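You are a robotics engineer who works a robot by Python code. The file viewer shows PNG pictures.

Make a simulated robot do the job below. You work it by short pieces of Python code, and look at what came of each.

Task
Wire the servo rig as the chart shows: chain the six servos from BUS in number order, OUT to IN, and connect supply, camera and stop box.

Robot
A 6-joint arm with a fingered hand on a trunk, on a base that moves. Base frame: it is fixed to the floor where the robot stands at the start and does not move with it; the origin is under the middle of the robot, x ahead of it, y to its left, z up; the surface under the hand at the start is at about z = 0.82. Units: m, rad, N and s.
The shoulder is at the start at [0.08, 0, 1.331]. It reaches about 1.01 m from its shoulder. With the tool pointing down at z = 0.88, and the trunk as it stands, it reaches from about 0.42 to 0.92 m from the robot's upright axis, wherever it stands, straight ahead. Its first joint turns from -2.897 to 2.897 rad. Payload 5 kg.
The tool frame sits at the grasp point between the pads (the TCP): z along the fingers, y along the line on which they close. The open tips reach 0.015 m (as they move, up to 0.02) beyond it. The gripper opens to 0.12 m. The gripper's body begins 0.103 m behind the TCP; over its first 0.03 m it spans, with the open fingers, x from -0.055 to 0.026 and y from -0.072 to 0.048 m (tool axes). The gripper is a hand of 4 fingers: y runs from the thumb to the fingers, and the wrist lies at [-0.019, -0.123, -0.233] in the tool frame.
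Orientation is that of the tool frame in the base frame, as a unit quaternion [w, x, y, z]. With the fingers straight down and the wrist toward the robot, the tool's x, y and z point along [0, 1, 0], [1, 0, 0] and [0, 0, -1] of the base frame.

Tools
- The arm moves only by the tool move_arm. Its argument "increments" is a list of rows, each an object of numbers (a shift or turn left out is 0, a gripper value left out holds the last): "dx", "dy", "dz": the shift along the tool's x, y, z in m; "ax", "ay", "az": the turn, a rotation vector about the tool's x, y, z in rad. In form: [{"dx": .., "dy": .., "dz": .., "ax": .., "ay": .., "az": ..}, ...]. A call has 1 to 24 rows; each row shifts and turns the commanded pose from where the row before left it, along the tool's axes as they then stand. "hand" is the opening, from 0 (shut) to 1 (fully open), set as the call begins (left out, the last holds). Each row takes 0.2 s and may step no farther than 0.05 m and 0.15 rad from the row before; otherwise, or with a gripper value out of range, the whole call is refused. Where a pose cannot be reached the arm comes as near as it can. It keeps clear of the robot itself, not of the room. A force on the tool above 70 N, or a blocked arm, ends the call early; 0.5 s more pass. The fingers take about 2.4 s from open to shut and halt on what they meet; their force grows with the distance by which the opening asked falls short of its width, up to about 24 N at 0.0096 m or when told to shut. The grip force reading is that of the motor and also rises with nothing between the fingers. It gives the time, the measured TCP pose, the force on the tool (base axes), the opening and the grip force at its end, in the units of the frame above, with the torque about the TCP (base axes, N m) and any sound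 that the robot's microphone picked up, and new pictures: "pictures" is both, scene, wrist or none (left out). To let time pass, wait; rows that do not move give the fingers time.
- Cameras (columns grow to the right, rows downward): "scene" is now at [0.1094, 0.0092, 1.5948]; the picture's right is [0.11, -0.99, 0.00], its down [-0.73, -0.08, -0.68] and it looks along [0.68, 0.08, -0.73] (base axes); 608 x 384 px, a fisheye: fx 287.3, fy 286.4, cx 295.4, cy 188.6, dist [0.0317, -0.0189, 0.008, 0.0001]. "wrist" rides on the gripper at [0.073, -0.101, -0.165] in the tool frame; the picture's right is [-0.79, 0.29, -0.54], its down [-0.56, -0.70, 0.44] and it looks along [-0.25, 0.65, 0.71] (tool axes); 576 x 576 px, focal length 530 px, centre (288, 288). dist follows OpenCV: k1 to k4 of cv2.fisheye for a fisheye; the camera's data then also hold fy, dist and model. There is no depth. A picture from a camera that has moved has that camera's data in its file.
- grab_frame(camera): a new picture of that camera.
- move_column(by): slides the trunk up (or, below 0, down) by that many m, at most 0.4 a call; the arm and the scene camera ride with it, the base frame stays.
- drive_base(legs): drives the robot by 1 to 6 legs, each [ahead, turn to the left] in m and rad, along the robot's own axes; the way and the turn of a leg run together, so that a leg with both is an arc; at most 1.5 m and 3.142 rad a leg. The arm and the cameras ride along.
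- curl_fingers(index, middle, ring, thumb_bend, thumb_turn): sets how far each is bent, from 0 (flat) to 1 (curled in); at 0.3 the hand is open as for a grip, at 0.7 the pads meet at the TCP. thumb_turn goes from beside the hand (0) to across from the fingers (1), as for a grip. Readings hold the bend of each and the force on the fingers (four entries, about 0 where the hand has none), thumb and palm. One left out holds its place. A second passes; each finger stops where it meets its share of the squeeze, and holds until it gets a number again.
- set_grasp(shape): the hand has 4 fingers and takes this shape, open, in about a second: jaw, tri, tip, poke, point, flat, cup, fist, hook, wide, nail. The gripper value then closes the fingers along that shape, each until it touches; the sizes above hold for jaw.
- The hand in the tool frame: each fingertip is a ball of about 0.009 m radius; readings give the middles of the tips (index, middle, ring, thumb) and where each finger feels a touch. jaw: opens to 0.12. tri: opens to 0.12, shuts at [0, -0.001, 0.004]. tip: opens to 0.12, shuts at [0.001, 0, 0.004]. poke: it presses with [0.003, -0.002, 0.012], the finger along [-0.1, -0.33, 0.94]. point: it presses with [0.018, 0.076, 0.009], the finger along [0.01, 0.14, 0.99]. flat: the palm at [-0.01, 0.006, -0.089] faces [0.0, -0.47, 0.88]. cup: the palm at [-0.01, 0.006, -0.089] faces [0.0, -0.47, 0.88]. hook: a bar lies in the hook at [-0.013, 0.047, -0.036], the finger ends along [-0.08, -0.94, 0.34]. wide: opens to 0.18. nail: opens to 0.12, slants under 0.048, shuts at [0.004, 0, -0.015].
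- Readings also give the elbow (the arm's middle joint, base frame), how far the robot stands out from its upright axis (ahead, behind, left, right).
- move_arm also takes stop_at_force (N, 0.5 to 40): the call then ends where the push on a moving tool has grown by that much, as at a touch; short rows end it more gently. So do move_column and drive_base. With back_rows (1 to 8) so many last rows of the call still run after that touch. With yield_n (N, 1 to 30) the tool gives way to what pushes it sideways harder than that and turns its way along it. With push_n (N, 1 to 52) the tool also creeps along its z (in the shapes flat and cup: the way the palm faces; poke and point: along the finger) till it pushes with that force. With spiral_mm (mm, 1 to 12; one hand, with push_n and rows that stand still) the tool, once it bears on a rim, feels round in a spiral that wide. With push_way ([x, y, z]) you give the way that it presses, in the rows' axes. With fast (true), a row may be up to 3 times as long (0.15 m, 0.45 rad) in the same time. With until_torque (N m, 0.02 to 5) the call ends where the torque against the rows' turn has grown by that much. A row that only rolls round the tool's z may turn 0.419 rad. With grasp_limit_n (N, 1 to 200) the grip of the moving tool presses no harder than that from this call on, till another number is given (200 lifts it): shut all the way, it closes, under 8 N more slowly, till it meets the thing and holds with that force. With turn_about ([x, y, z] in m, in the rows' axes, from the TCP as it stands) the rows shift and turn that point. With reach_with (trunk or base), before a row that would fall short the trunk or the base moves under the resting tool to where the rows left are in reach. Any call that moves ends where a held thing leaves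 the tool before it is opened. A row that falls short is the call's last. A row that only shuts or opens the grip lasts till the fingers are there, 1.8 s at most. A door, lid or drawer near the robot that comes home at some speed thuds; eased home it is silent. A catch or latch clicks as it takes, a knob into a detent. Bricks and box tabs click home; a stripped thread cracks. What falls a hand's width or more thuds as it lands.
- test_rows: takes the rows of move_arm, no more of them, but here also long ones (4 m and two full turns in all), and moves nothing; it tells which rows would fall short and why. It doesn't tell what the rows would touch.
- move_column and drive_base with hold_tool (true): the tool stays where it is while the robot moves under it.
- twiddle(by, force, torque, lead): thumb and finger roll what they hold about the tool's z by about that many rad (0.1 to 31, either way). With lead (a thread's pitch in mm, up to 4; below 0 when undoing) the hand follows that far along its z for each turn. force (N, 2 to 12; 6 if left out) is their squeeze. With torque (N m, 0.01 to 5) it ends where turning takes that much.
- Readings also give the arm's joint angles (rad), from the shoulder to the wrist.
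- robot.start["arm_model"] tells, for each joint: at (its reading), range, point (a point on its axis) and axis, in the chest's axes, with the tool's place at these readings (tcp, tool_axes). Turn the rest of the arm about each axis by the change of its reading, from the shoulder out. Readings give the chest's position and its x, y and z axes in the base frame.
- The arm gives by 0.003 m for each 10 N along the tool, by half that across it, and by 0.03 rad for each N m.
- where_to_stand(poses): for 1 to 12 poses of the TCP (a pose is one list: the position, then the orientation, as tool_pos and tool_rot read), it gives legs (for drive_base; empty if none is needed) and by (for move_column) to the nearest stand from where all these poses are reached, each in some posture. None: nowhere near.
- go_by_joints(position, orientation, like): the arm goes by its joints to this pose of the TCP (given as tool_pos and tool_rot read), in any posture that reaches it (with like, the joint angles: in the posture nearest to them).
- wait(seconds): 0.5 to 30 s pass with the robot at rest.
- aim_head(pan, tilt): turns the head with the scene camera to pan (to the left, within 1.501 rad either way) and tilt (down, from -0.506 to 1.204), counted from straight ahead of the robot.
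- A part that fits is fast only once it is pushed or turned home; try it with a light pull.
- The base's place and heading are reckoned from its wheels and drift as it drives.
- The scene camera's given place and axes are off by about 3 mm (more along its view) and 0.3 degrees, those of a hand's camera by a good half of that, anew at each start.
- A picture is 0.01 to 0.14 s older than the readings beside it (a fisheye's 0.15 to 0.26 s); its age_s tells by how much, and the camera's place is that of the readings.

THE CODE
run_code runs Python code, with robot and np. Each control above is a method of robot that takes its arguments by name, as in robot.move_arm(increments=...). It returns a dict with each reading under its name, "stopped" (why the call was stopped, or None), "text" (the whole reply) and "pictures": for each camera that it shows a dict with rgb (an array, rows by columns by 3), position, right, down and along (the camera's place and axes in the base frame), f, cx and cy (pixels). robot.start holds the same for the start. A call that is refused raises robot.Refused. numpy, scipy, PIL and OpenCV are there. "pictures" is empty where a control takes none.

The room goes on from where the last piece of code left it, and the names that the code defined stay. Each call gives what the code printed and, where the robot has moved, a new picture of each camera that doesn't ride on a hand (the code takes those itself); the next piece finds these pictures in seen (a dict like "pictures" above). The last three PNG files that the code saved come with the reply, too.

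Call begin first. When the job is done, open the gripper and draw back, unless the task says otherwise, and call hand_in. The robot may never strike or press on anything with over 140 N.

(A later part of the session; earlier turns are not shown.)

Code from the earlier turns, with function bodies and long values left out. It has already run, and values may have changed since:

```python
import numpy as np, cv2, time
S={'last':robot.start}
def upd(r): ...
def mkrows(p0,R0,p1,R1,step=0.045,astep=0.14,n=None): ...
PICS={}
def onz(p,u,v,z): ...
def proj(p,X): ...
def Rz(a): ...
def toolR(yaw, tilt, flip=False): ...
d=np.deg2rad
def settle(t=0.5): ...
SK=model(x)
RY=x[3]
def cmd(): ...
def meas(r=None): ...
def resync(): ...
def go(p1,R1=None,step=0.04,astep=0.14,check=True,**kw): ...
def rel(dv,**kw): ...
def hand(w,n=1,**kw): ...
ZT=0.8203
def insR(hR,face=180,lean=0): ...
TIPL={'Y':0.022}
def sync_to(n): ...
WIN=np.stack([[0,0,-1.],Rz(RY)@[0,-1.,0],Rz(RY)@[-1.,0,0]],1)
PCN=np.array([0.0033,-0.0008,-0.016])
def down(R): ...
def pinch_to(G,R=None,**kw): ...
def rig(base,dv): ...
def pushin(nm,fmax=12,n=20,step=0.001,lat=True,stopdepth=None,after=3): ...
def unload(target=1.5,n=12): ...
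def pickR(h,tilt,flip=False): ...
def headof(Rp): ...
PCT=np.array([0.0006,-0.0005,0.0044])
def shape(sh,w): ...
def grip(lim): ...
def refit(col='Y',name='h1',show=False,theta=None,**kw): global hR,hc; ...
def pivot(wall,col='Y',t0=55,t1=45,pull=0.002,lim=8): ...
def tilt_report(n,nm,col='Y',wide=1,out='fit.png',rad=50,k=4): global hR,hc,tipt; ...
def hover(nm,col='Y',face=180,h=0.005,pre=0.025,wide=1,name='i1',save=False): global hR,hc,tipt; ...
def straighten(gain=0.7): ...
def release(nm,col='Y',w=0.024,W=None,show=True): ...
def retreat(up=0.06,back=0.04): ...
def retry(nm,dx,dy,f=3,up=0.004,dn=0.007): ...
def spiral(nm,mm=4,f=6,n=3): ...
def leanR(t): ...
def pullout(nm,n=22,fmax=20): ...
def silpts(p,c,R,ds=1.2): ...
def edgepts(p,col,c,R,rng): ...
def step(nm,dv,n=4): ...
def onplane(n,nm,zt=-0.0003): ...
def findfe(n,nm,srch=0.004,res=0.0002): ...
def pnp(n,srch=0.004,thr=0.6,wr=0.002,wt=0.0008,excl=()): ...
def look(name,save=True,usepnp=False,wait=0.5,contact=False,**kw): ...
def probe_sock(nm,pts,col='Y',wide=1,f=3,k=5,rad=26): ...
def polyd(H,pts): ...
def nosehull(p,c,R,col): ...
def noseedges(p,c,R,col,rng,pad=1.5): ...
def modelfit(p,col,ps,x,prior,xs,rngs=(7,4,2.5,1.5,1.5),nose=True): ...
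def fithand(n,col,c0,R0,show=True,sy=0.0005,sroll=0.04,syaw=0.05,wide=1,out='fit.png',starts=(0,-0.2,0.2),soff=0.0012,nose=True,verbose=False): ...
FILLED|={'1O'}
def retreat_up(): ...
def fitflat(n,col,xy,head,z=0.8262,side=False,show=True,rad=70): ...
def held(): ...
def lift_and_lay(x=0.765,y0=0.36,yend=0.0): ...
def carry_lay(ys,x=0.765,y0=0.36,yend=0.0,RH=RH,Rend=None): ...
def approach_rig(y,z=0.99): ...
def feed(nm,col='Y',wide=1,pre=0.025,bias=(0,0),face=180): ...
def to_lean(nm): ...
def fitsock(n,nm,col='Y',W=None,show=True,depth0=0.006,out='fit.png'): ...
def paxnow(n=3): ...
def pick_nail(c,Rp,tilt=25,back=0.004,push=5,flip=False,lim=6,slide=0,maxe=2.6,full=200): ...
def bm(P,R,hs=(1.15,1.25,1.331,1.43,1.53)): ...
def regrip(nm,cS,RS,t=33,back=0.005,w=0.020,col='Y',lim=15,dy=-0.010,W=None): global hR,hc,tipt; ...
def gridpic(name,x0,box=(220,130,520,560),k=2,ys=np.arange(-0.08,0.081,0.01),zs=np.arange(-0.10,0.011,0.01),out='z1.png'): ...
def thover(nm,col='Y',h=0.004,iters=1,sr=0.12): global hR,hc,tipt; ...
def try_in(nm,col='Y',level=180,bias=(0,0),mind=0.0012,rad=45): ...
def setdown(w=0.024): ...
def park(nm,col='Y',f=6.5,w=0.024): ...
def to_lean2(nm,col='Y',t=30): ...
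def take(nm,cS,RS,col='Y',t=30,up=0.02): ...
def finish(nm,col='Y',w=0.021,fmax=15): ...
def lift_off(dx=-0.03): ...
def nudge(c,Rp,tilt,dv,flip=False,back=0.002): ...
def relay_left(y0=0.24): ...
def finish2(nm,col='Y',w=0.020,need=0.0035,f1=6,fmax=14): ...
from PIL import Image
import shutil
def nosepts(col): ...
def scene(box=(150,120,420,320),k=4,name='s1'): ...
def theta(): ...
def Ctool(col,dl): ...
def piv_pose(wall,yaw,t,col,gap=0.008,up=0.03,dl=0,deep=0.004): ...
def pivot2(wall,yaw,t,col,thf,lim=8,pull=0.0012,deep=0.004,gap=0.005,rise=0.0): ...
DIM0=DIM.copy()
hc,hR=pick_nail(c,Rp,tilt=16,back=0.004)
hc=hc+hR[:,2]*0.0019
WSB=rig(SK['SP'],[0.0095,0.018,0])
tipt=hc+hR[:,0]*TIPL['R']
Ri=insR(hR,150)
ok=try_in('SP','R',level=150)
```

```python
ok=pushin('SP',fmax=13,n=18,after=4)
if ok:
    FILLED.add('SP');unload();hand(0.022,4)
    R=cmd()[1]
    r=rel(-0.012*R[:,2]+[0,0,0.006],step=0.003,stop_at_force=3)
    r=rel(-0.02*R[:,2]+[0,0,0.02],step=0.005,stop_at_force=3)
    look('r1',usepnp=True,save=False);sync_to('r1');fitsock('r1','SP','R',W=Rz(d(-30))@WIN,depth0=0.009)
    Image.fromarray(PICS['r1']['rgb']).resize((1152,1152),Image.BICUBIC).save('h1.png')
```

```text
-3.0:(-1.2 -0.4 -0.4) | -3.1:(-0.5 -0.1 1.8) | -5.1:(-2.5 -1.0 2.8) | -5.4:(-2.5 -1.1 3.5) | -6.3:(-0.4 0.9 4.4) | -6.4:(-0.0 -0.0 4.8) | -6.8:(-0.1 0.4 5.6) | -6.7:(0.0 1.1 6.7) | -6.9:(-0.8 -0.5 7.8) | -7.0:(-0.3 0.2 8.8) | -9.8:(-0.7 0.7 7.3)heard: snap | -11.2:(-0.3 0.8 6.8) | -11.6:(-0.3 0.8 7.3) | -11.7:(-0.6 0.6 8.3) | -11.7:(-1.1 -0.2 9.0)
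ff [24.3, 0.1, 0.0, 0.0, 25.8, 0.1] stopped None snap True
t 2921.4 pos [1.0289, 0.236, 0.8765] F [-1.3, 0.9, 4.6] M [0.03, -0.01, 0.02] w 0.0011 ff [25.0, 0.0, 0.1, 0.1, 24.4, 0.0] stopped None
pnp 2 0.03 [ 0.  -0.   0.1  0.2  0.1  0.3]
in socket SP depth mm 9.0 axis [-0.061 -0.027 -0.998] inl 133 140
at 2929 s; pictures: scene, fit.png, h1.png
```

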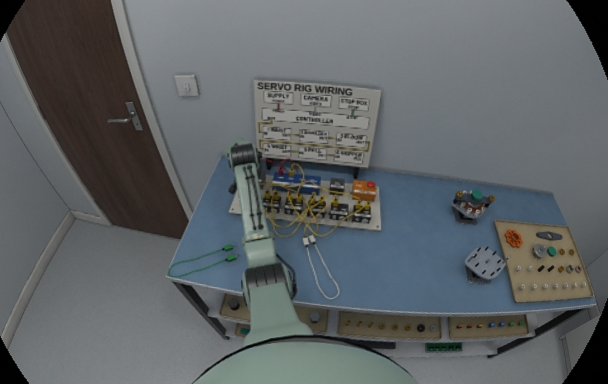

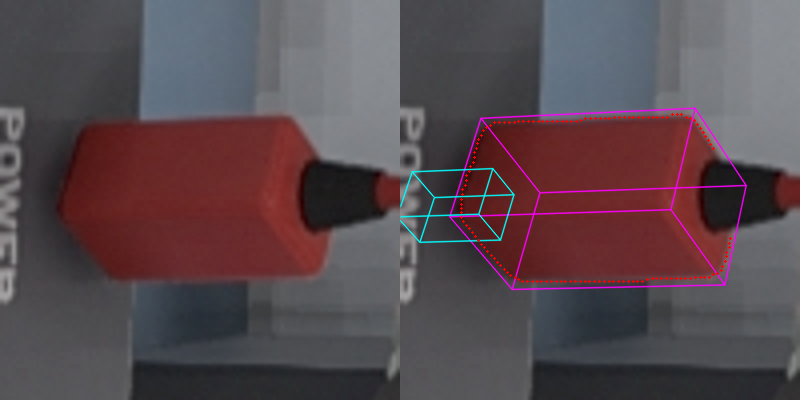

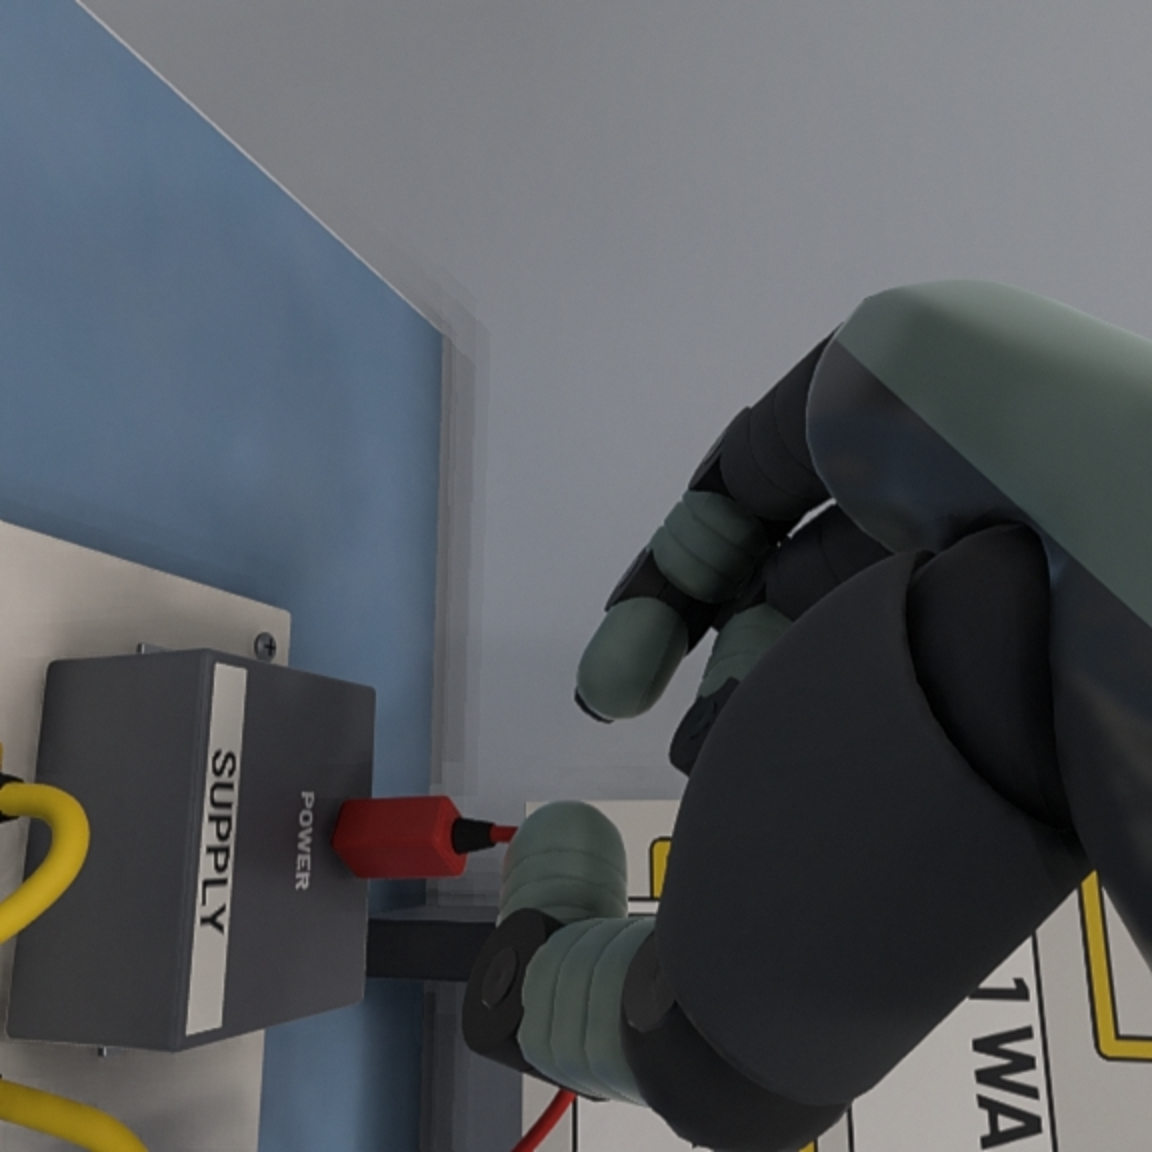

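```python
DIM=DIM0.copy();S['pc']=PCN.copy()
r=rel([-0.04,0.02,0.06],step=0.008,stop_at_force=3)
pinch_to([0.88,0.12,1.06],toolR(d(-20),d(20),True),step=0.015,astep=0.06)
pinch_to([0.90,-0.05,1.05],toolR(d(-40),d(20),True),step=0.015,astep=0.06)
look('o1',usepnp=True)
Image.fromarray(PICS['o1']['rgb']).resize((1152,1152),Image.BICUBIC).save('o1.png')
pinch_to([0.75,-0.05,1.02],toolR(d(90),d(0)),step=0.015,astep=0.08)
pinch_to([0.74,-0.04,0.94],toolR(d(80),d(5)),step=0.015,astep=0.08)
look('o2',usepnp=True)
Image.fromarray(PICS['o2']['rgb']).resize((1152,1152),Image.BICUBIC).save('o2.png')
```

```text
at 2944 s; pictures: scene, o1.png, o2.png
```

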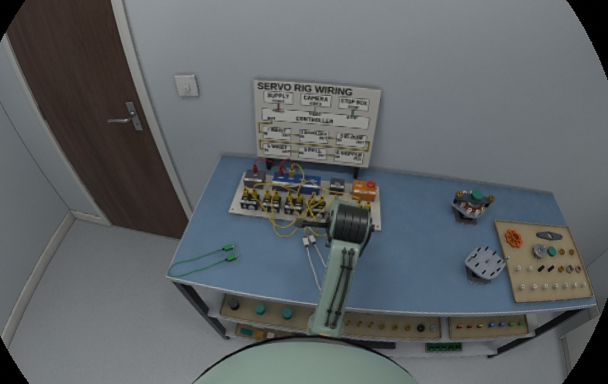

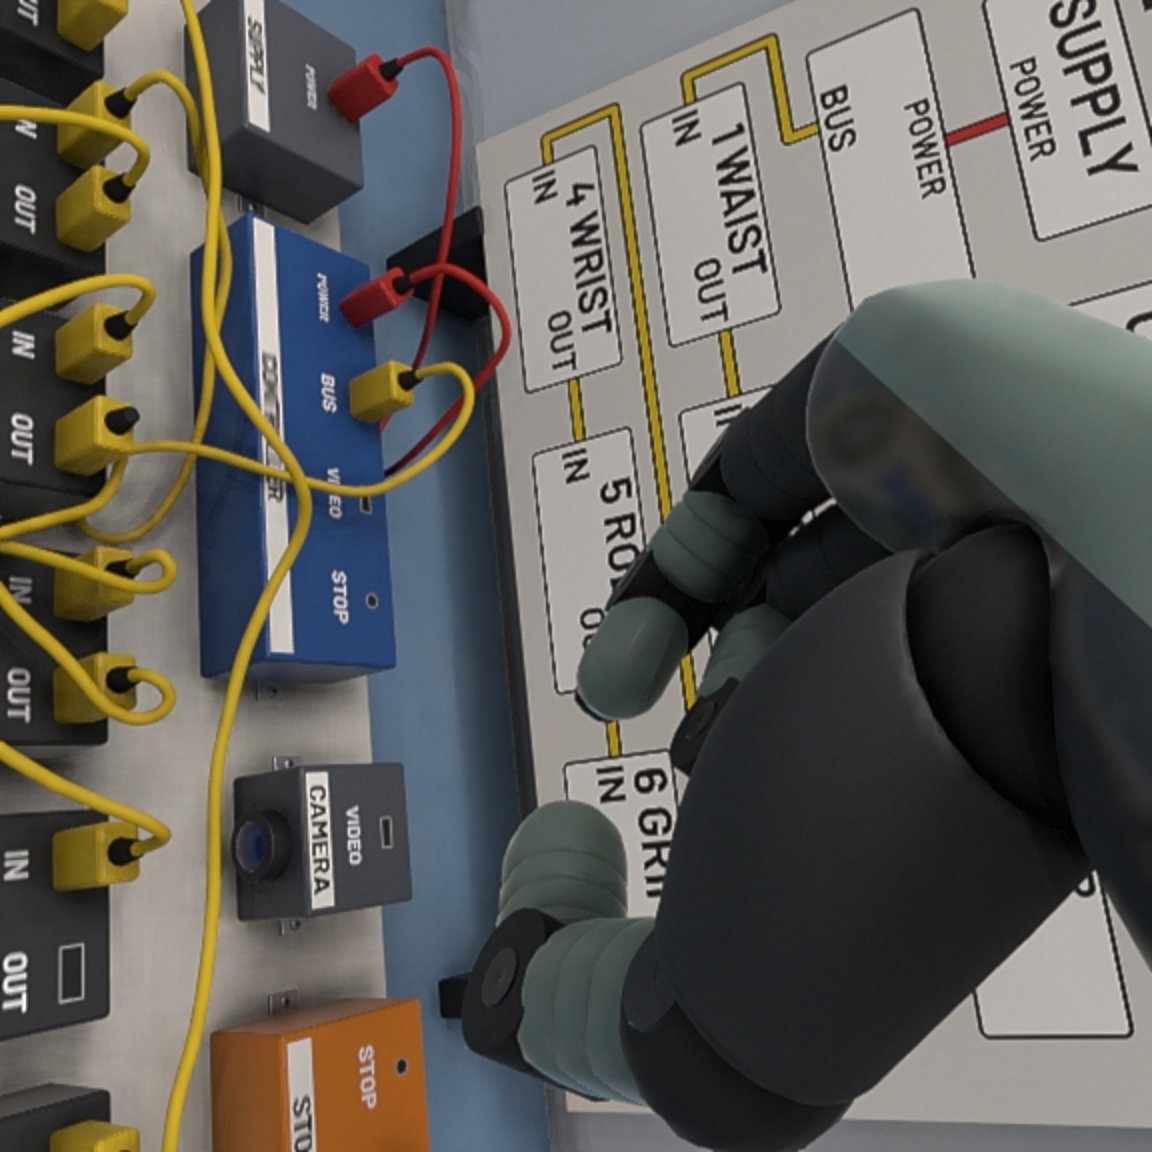

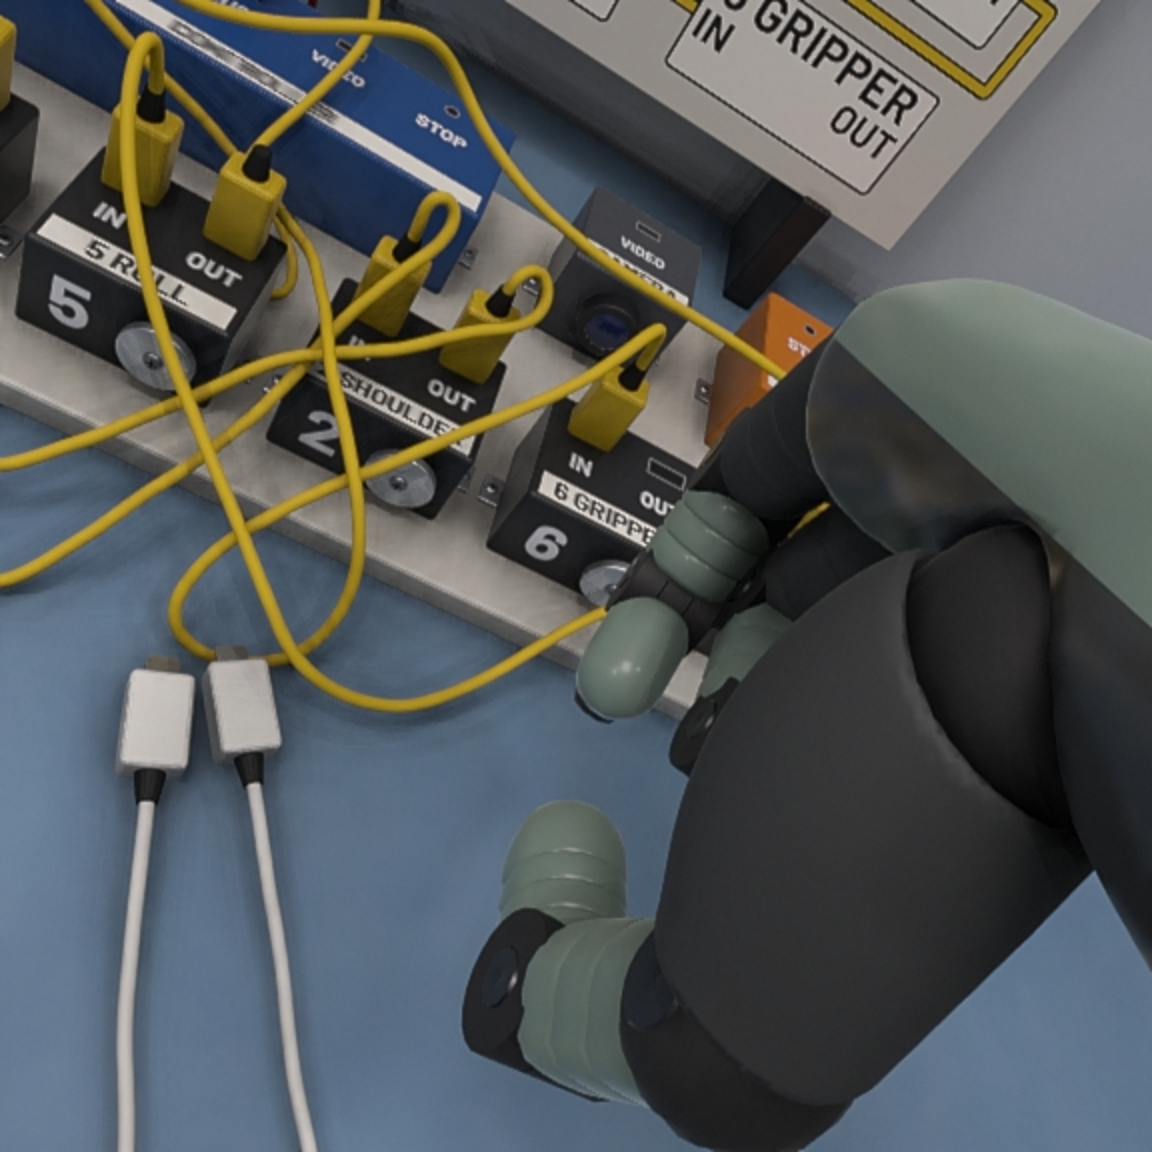

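```python
def curve3(n1,c1,n2,c2):
    c2=np.array(c2,float)/2;s_=np.r_[0,np.cumsum(np.linalg.norm(np.diff(c2,axis=0),axis=1))];t=np.arange(0,s_[-1],0.5)
    Q=np.stack([np.interp(t,s_,c2[:,0]),np.interp(t,s_,c2[:,1])],1);out=[]
    for u in np.array(c1,float)/2:
        zs=np.arange(0.82,1.02,0.001);X=np.array([onz(PICS[n1],u[0],u[1],z) for z in zs]);uv=proj(PICS[n2],X)
        D_=np.linalg.norm(uv[:,None]-Q[None],axis=2).min(1);i=D_.argmin();out.append(X[i]);print(u*2,np.round(X[i],3),round(D_[i],1))
    return np.array(out)
print('BUS');curve3('o1',[(390,488),(340,490),(290,478),(250,465),(200,452)],'o2',[(375,0),(365,45),(330,85),(265,140)])
print('L4');curve3('o1',[(215,340),(260,420),(302,500),(270,590),(230,700),(215,850),(200,1000)],'o2',[(180,0),(300,22),(420,35),(455,75),(480,135),(530,200),(620,265),(700,320),(780,375)])
sync_to('o2');p=PICS['o2']
cW1,RW1,_=fitflat('o2','W',onz(p,155/2,720/2,0.8262),d(15),rad=22);shutil.copy('fit.png','f1.png')
cW2,RW2,_=fitflat('o2','W',onz(p,242/2,708/2,0.8262),d(25),rad=22)
```

```text
BUS
[390. 488.] [1.005 0.06  0.894] 0.3
[340. 490.] [0.986 0.058 0.888] 0.2
[290. 478.] [0.97  0.062 0.882] 0.0
[250. 465.] [0.96  0.067 0.874] 0.1
[200. 452.] [0.942 0.07  0.872] 3.2
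L4
[215. 340.] [0.911 0.081 0.928] 0.1
[260. 420.] [0.919 0.056 0.935] 0.2
[302. 500.] [0.933 0.035 0.933] 0.5
[270. 590.] [0.931 0.012 0.917] 0.3
[230. 700.] [ 0.916 -0.019  0.916] 0.0
[215. 850.] [ 0.907 -0.059  0.917] 0.3
[ 200. 1000.] [ 0.9   -0.094  0.918] 0.9
flat [0.7686 0.0299 0.8262] 15.6 inl 80 110
flat [0.7803 0.0116 0.8262] 28.2 inl 62 76
at 2944 s; pictures: f1.png, fit.png
```

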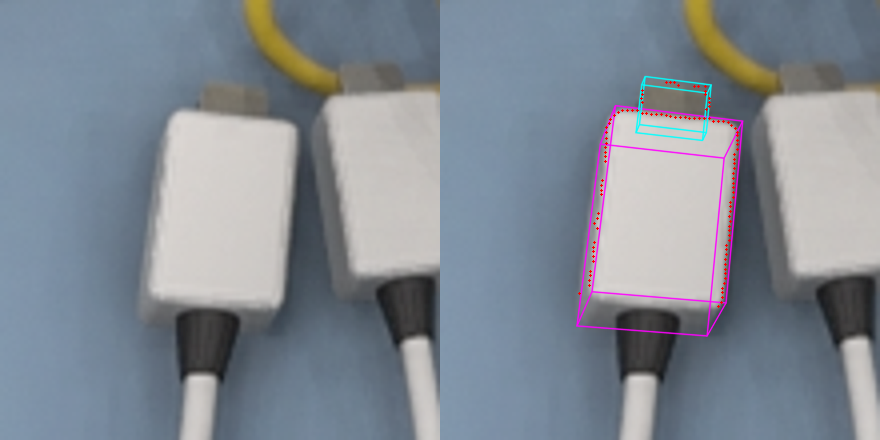

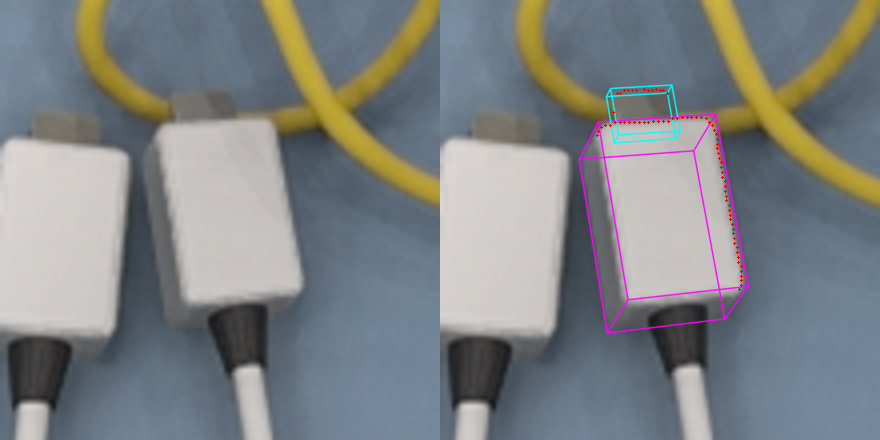

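```python
def pressdrag(c,Rp,dv,f=2.5,tilt=0,top=0.0118,turn=0):
    h=headof(Rp)+np.pi/2
    while h>d(200): h-=np.pi
    while h<d(10): h+=np.pi
    R=toolR(h,d(tilt));G=np.array([c[0],c[1],ZT+top+0.0095])
    go(G+[0,0,0.07]-R@PCT,R,step=0.015,astep=0.08);shape('tip',0.0)
    go(G+[0,0,0.008]-R@PCT,R,step=0.008,stop_at_force=3)
    r=go(G+[0,0,-0.006]-R@PCT,R,step=0.001,stop_at_force=2);print('touch',r['stopped'] is not None,r.get('touch'),np.round((meas()[0]+R@PCT-G)*1e3,1))
    r=upd(robot.move_arm(increments=[{}]*4,push_n=f,push_way=down(R)));resync()
    p0,R0=cmd();R1=Rz(d(turn))@R0;rows=mkrows(p0,R0,p0+R0@PCT+np.array(dv)-R1@PCT,R1,0.004,0.04)
    r=upd(robot.move_arm(increments=rows[:24],push_n=f,push_way=down(R)));resync();print(r['stopped'],r['contact_force'],meas()[0]+R1@PCT)
    rel([0,0,0.05],step=0.01)
pressdrag(cW2,RW2,[-0.04,-0.075,0])
pinch_to([0.73,-0.05,0.93],toolR(d(80),d(5)),step=0.015,astep=0.08)
look('o3',usepnp=True)
Image.fromarray(PICS['o3']['rgb']).resize((1152,1152),Image.BICUBIC).save('o3.png')
```

```text
t 2958.1 pos [0.7808, 0.0125, 0.8477] F [-0.3, 0.0, -0.1] M [-0.01, 0.02, 0.0] w 0.0001 ff [0.1, 0.1, 0.0, 0.1, 0.0, 0.0] stopped stopped in row 10: the force on the tool changed by as much as was asked; the commanded pose now lies on the row's line, as far along as the tool got
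touch True None [-0.3  1.2  1.7]
None [0.3, 1.2, 2.9] [ 0.7424 -0.0618  0.8311]
at 2970 s; pictures: scene, o3.png
```

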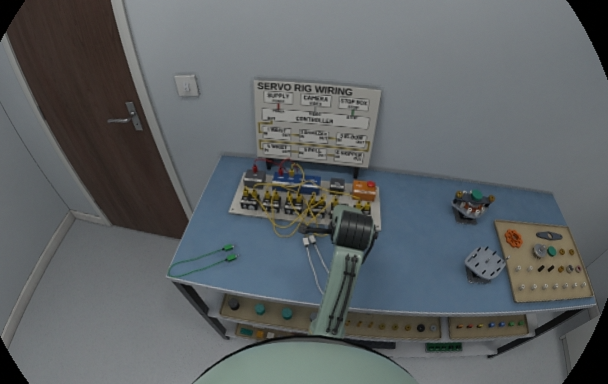

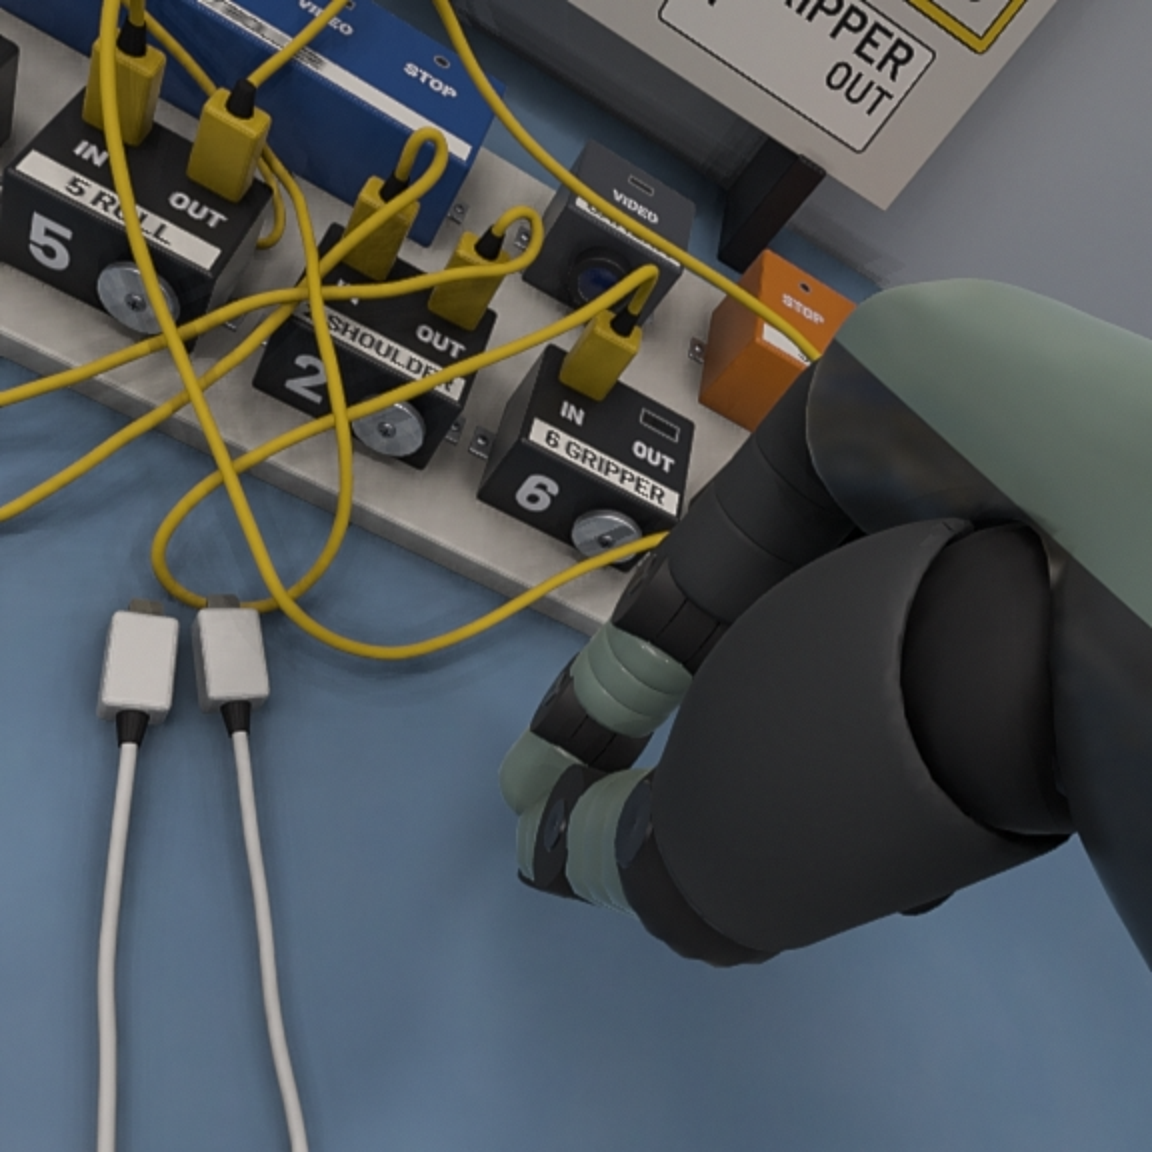

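```python
def pressdown(f=2.5,n=14,st=0.0007):
    for k in range(n):
        p0,R0=cmd();dv=np.array([0,0,-st]);r=upd(robot.move_arm(increments=mkrows(p0,R0,p0+dv,R0)+[{}]*3));S['cmd']=(p0+dv,R0)
        if r['mean force'][2]>f: break
    print('press',r['mean force'],r['finger forces'],r.get('touch'),meas()[0]+R0@PCT);return r
sync_to('o3')
cW2,RW2,_=fitflat('o3','W',cW2,d(28),rad=22,show=False)
R=toolR(headof(RW2)+np.pi/2,0);G=np.array([cW2[0],cW2[1],ZT+0.0118+0.0095])
go(G+[0,0,0.05]-R@PCT,R,step=0.015,astep=0.08)
go(G+[0,0,0.004]-R@PCT,R,step=0.006,stop_at_force=3)
r=pressdown(2.5)
look('q1',usepnp=True,contact=True)
Image.fromarray(PICS['q1']['rgb']).resize((1152,1152),Image.BICUBIC).save('q1.png')
```

```text
flat [0.7795 0.0102 0.8262] 25.7 inl 61 77
press [-0.33, 0.14, 4.44] [0.1, 0.1, 0.0, 0.0, 0.1, 0.1] None [0.7791 0.0103 0.8388]
at 2990 s; pictures: scene, q1.png
```

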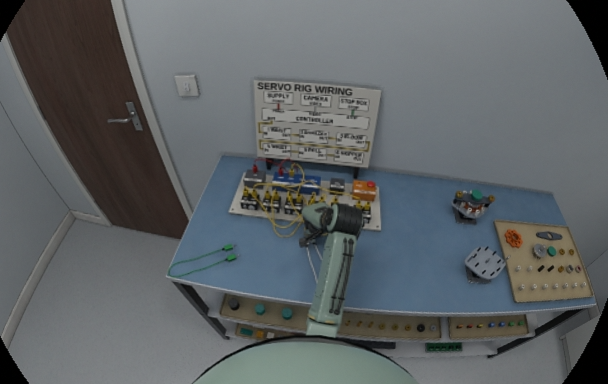

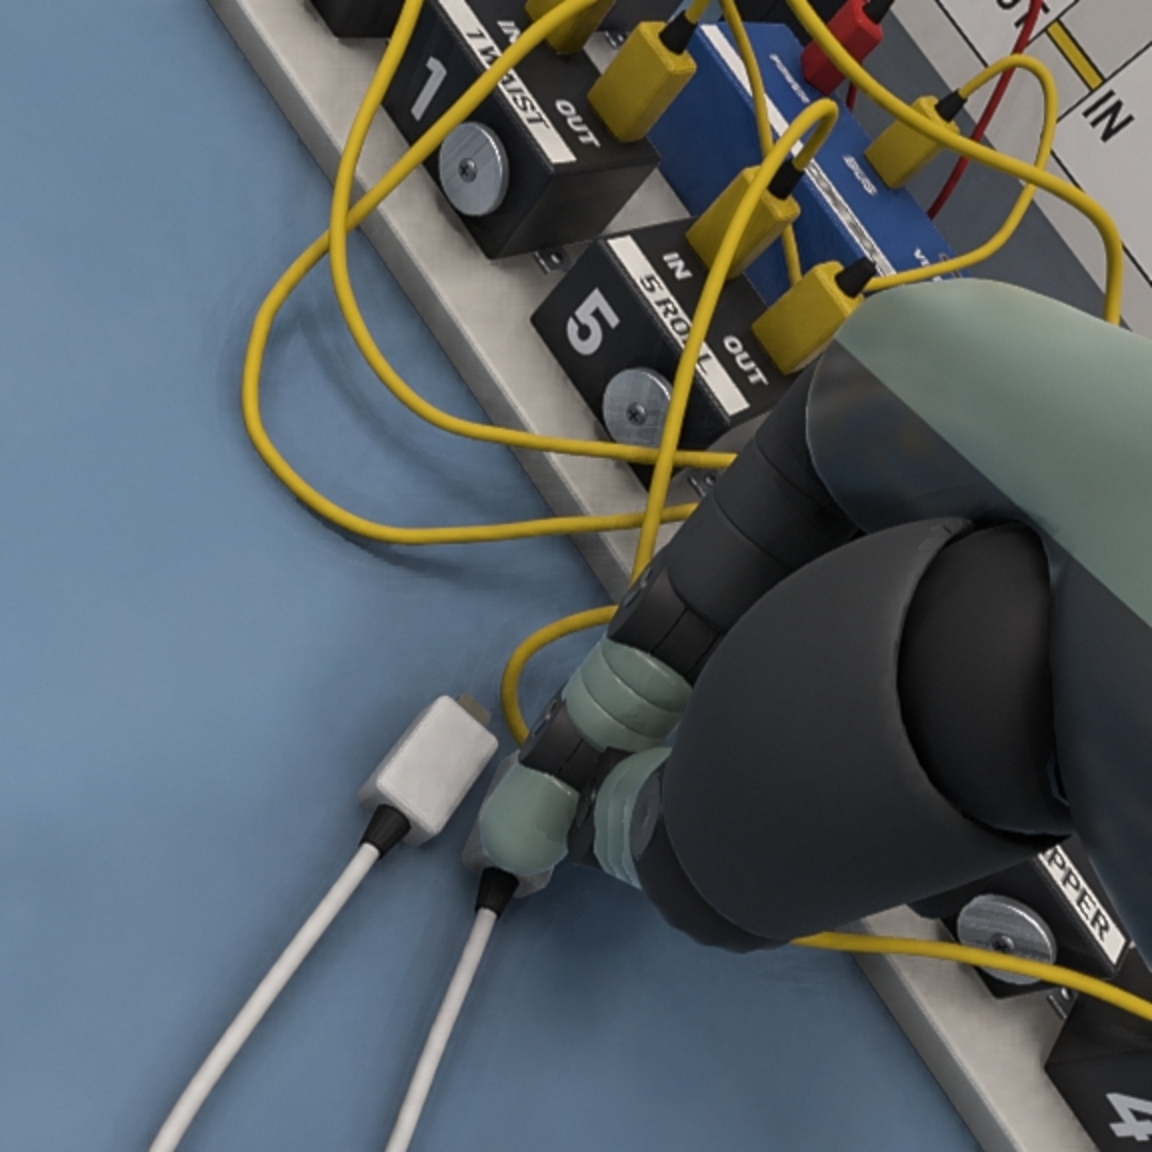

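```python
r=rel([0,0,0.0006],free=False);r=settle();print(r['mean force'])
for dv in ([-0.012,-0.010,0],[-0.008,-0.02,0]):
    r=rel(dv,step=0.002,free=False);r=settle();print(r['mean force'],r['fingertips'][0])
look('q1',usepnp=True,contact=True)
Image.fromarray(PICS['q1']['rgb']).resize((1152,1152),Image.BICUBIC).save('q1.png')
```

```text
[0.1, -0.1, 2.58]
[-0.07, -0.12, -0.04] [0.0059, -0.0097, 0.0006]
[-0.11, 0.18, -0.23] [0.0052, -0.0037, 0.0017]
at 3001 s; pictures: scene, q1.png
```

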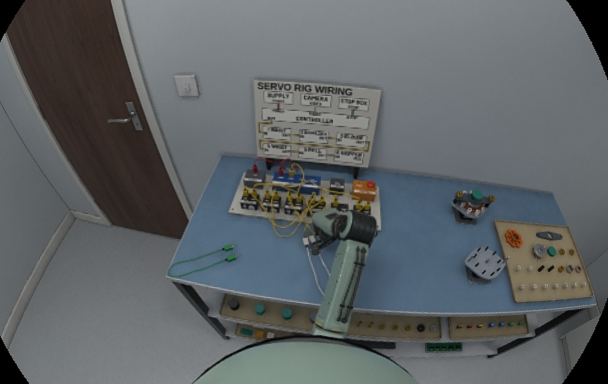

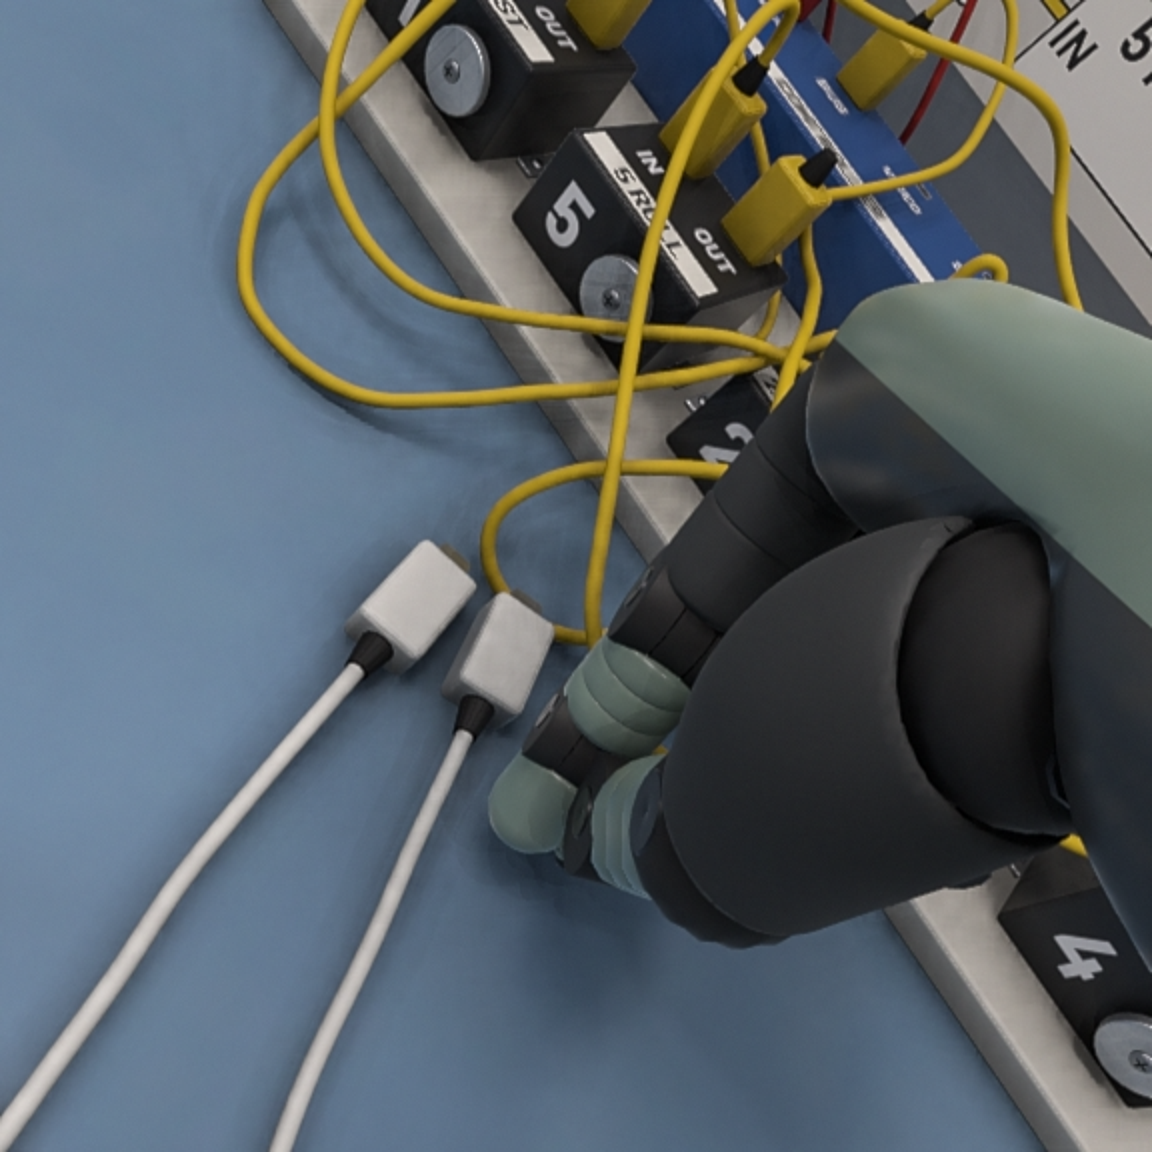

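```python
rel([0,0,0.04],step=0.01);hand(0.007,5);print(S['last']['fingertips'])
cW2,RW2,_=fitflat('q1','W',cW2,d(26),rad=24,show=False)
cW1,RW1,_=fitflat('q1','W',cW1,d(15),rad=24,show=False)
h=headof(RW2);a=np.array([np.cos(h),np.sin(h),0]);R=toolR(d(35),d(8))
G=cW2-0.032*a;G[2]=ZT+0.0105
go(G+[0,0,0.05]-R@PCT,R,step=0.012,astep=0.08)
go(G+[0,0,0.015]-R@PCT,R,step=0.006)
look('q2',usepnp=True,save=False);sync_to('q2')
r=go(G+[0,0,-0.002]-R@PCT,R,step=0.0015,stop_at_force=3);print(r['stopped'],r.get('touch'),meas()[0]+R@PCT-G)
rel([0,0,0.001],free=False)
look('q2',usepnp=True,contact=True)
Image.fromarray(PICS['q2']['rgb']).resize((1152,1152),Image.BICUBIC).save('q2.png')
```

```text
[[0.0025, 0.013, 0.0052], [-0.0112, -0.0033, -0.0568], [-0.033, -0.0081, -0.0658], [-0.0004, -0.013, 0.0037]]
flat [0.7795 0.0103 0.8262] 25.6 inl 70 87
flat [0.7686 0.0301 0.8262] 16.0 inl 112 129
None [None, None, None, [-0.0082, -0.0156, 0.0138]] [ 0.      0.0001 -0.0014]
at 3016 s; pictures: scene, q2.png
```

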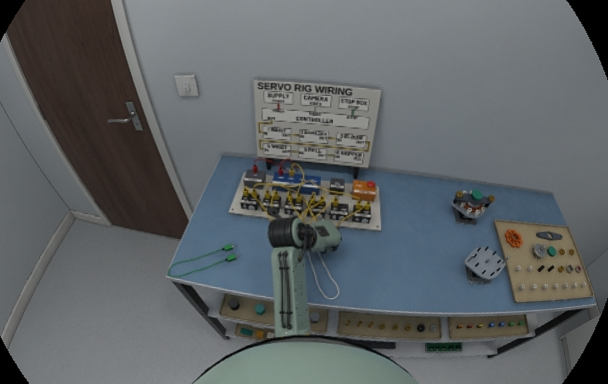

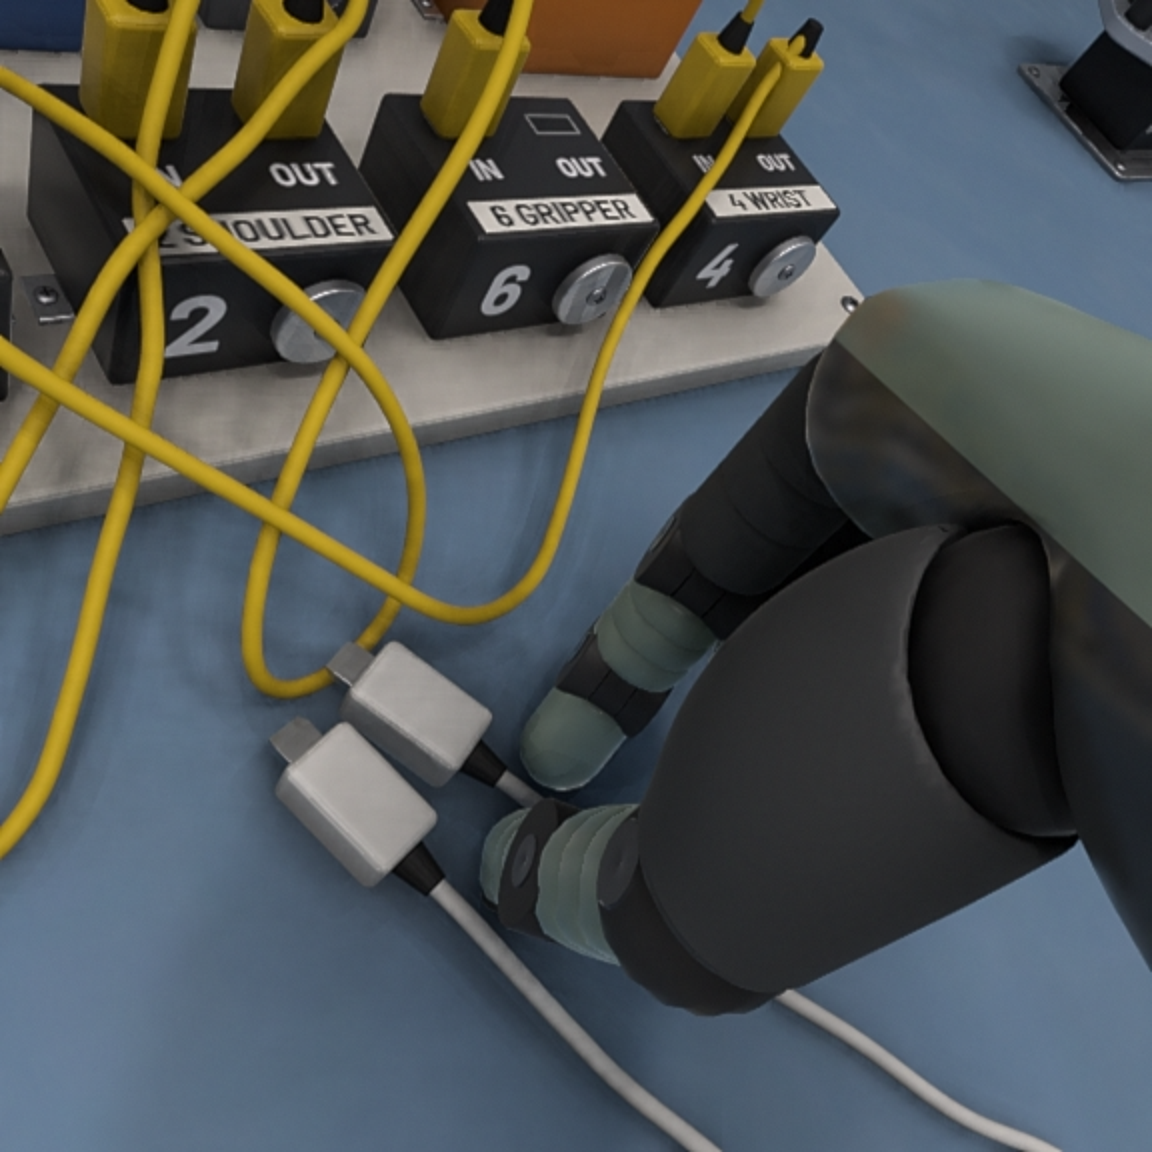

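```python
r=rel([-0.003,-0.02,0],step=0.002,free=False);r=settle();print(r['mean force'],r.get('touch'))
look('q2',contact=True,save=False);im1=PICS['q2']['rgb']
r=rel([-0.012,-0.07,0],step=0.003,free=False);r=settle();print(r['mean force'],r.get('touch'))
look('q3',contact=True,save=False)
Image.fromarray(np.hstack([im1,PICS['q3']['rgb']])).save('q3.png')
```

```text
[-1.09, -0.22, 1.46] [None, None, None, [-0.0087, -0.016, 0.0139]]
[0.09, 1.15, 3.72] [None, None, None, [-0.0069, -0.0162, 0.0141]]
at 3026 s; pictures: scene, q3.png
```

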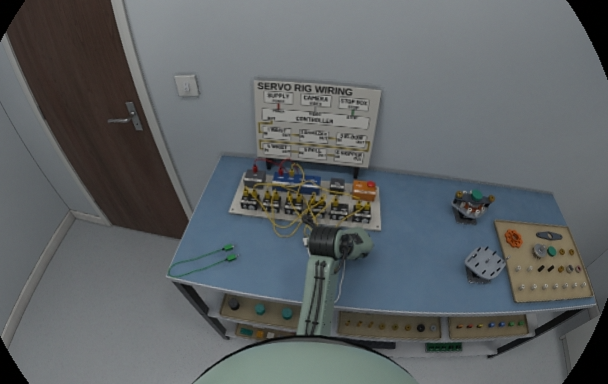

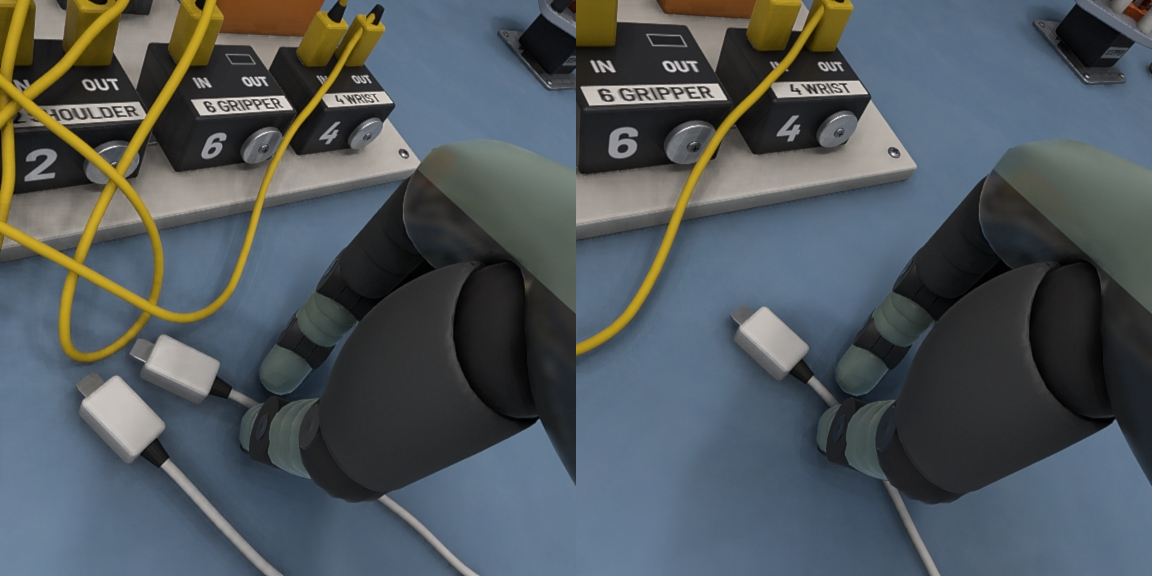

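```python
hand(0.014,3);rel([0,0,0.05],step=0.01);S['pc']=PCT.copy()
pinch_to([0.76,-0.08,1.0],toolR(d(90),0),step=0.015,astep=0.1)
pinch_to([0.88,-0.02,1.03],toolR(d(-10),d(15),True),step=0.015,astep=0.1)
hand(0.007,4)
pinch_to([0.983,0.025,0.97],toolR(RY,d(15),True),step=0.012,astep=0.06)
r=pinch_to([0.983,0.025,0.91],step=0.005,stop_at_force=3)
look('q1',usepnp=True,save=False);sync_to('q1')
r=pinch_to([0.983,0.025,0.8875],step=0.003,stop_at_force=3)
look('q1',usepnp=True);sync_to('q1')
Image.fromarray(PICS['q1']['rgb']).resize((1152,1152),Image.BICUBIC).save('q1.png')
```

```text
at 3045 s; pictures: scene, q1.png
```

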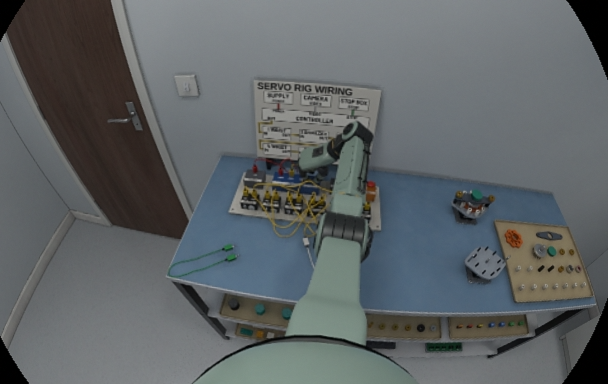

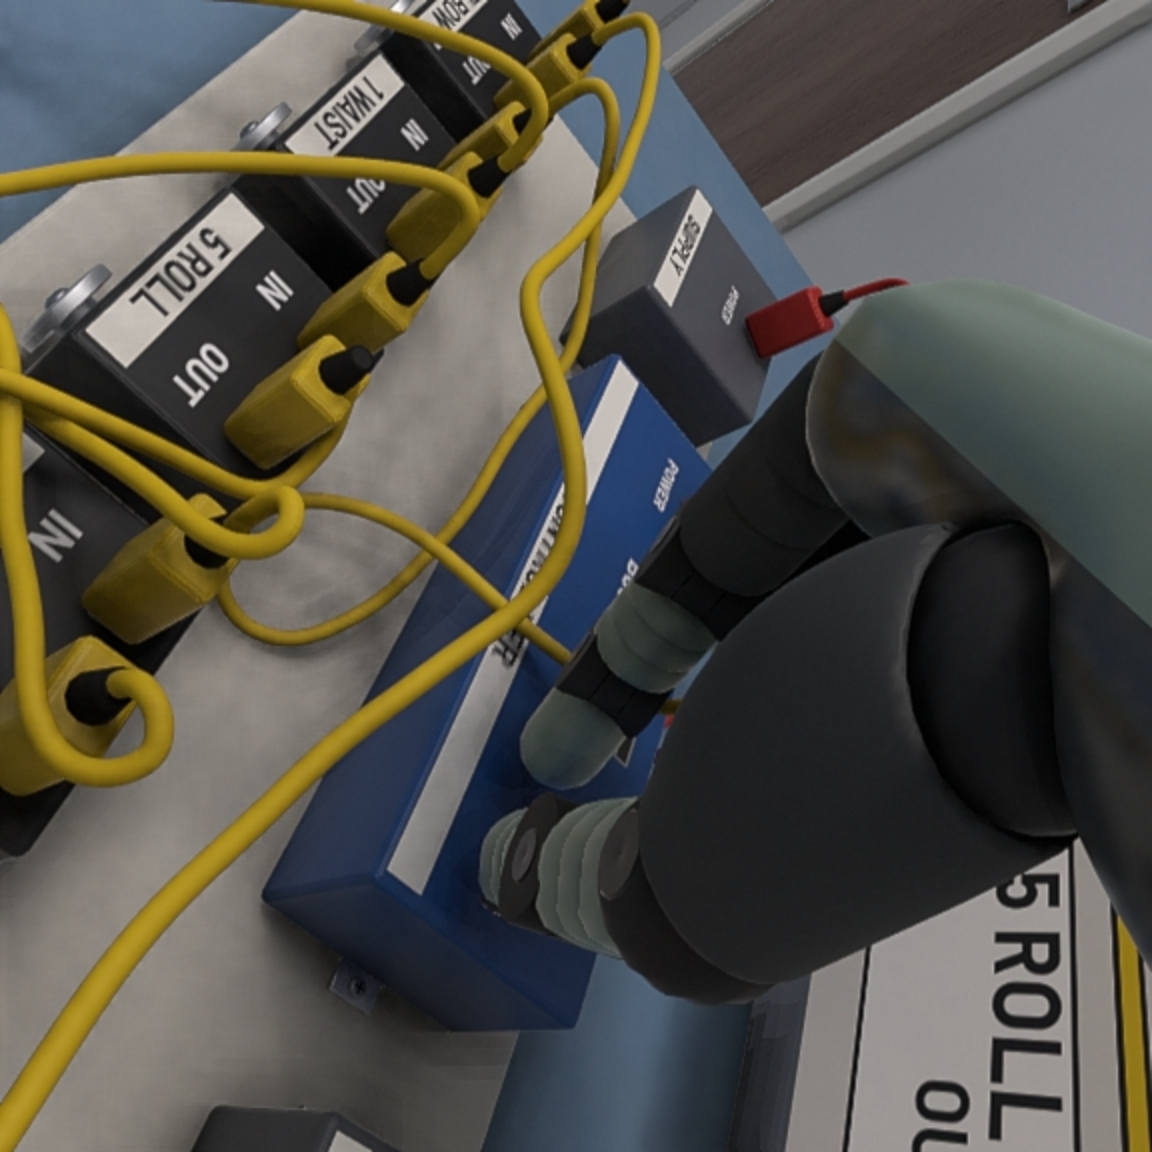

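```python
for y in (0.045,0.06,0.07,0.08):
    r=pinch_to([0.983,y,0.886],step=0.002,stop_at_force=3);r=settle();print(y,r['mean force'])
    if np.linalg.norm(r['mean force'])>1.6: break
settle(2)
look('q1',usepnp=True,save=False)
r=pinch_to([0.983,0.02,0.888],step=0.004,stop_at_force=3)
r=pinch_to([0.98,-0.02,0.95],step=0.008,stop_at_force=3)
look('q2',usepnp=True,save=False)
Image.fromarray(np.hstack([PICS['q1']['rgb'],PICS['q2']['rgb']])).resize((1728,864),Image.BICUBIC).save('q2.png')
```

```text
0.045 [0.0, 0.31, -0.12]
0.06 [-0.05, 0.14, 0.23]
0.07 [0.22, 0.09, -0.15]
0.08 [-0.04, -0.24, -0.12]
at 3064 s; pictures: scene, q2.png
```

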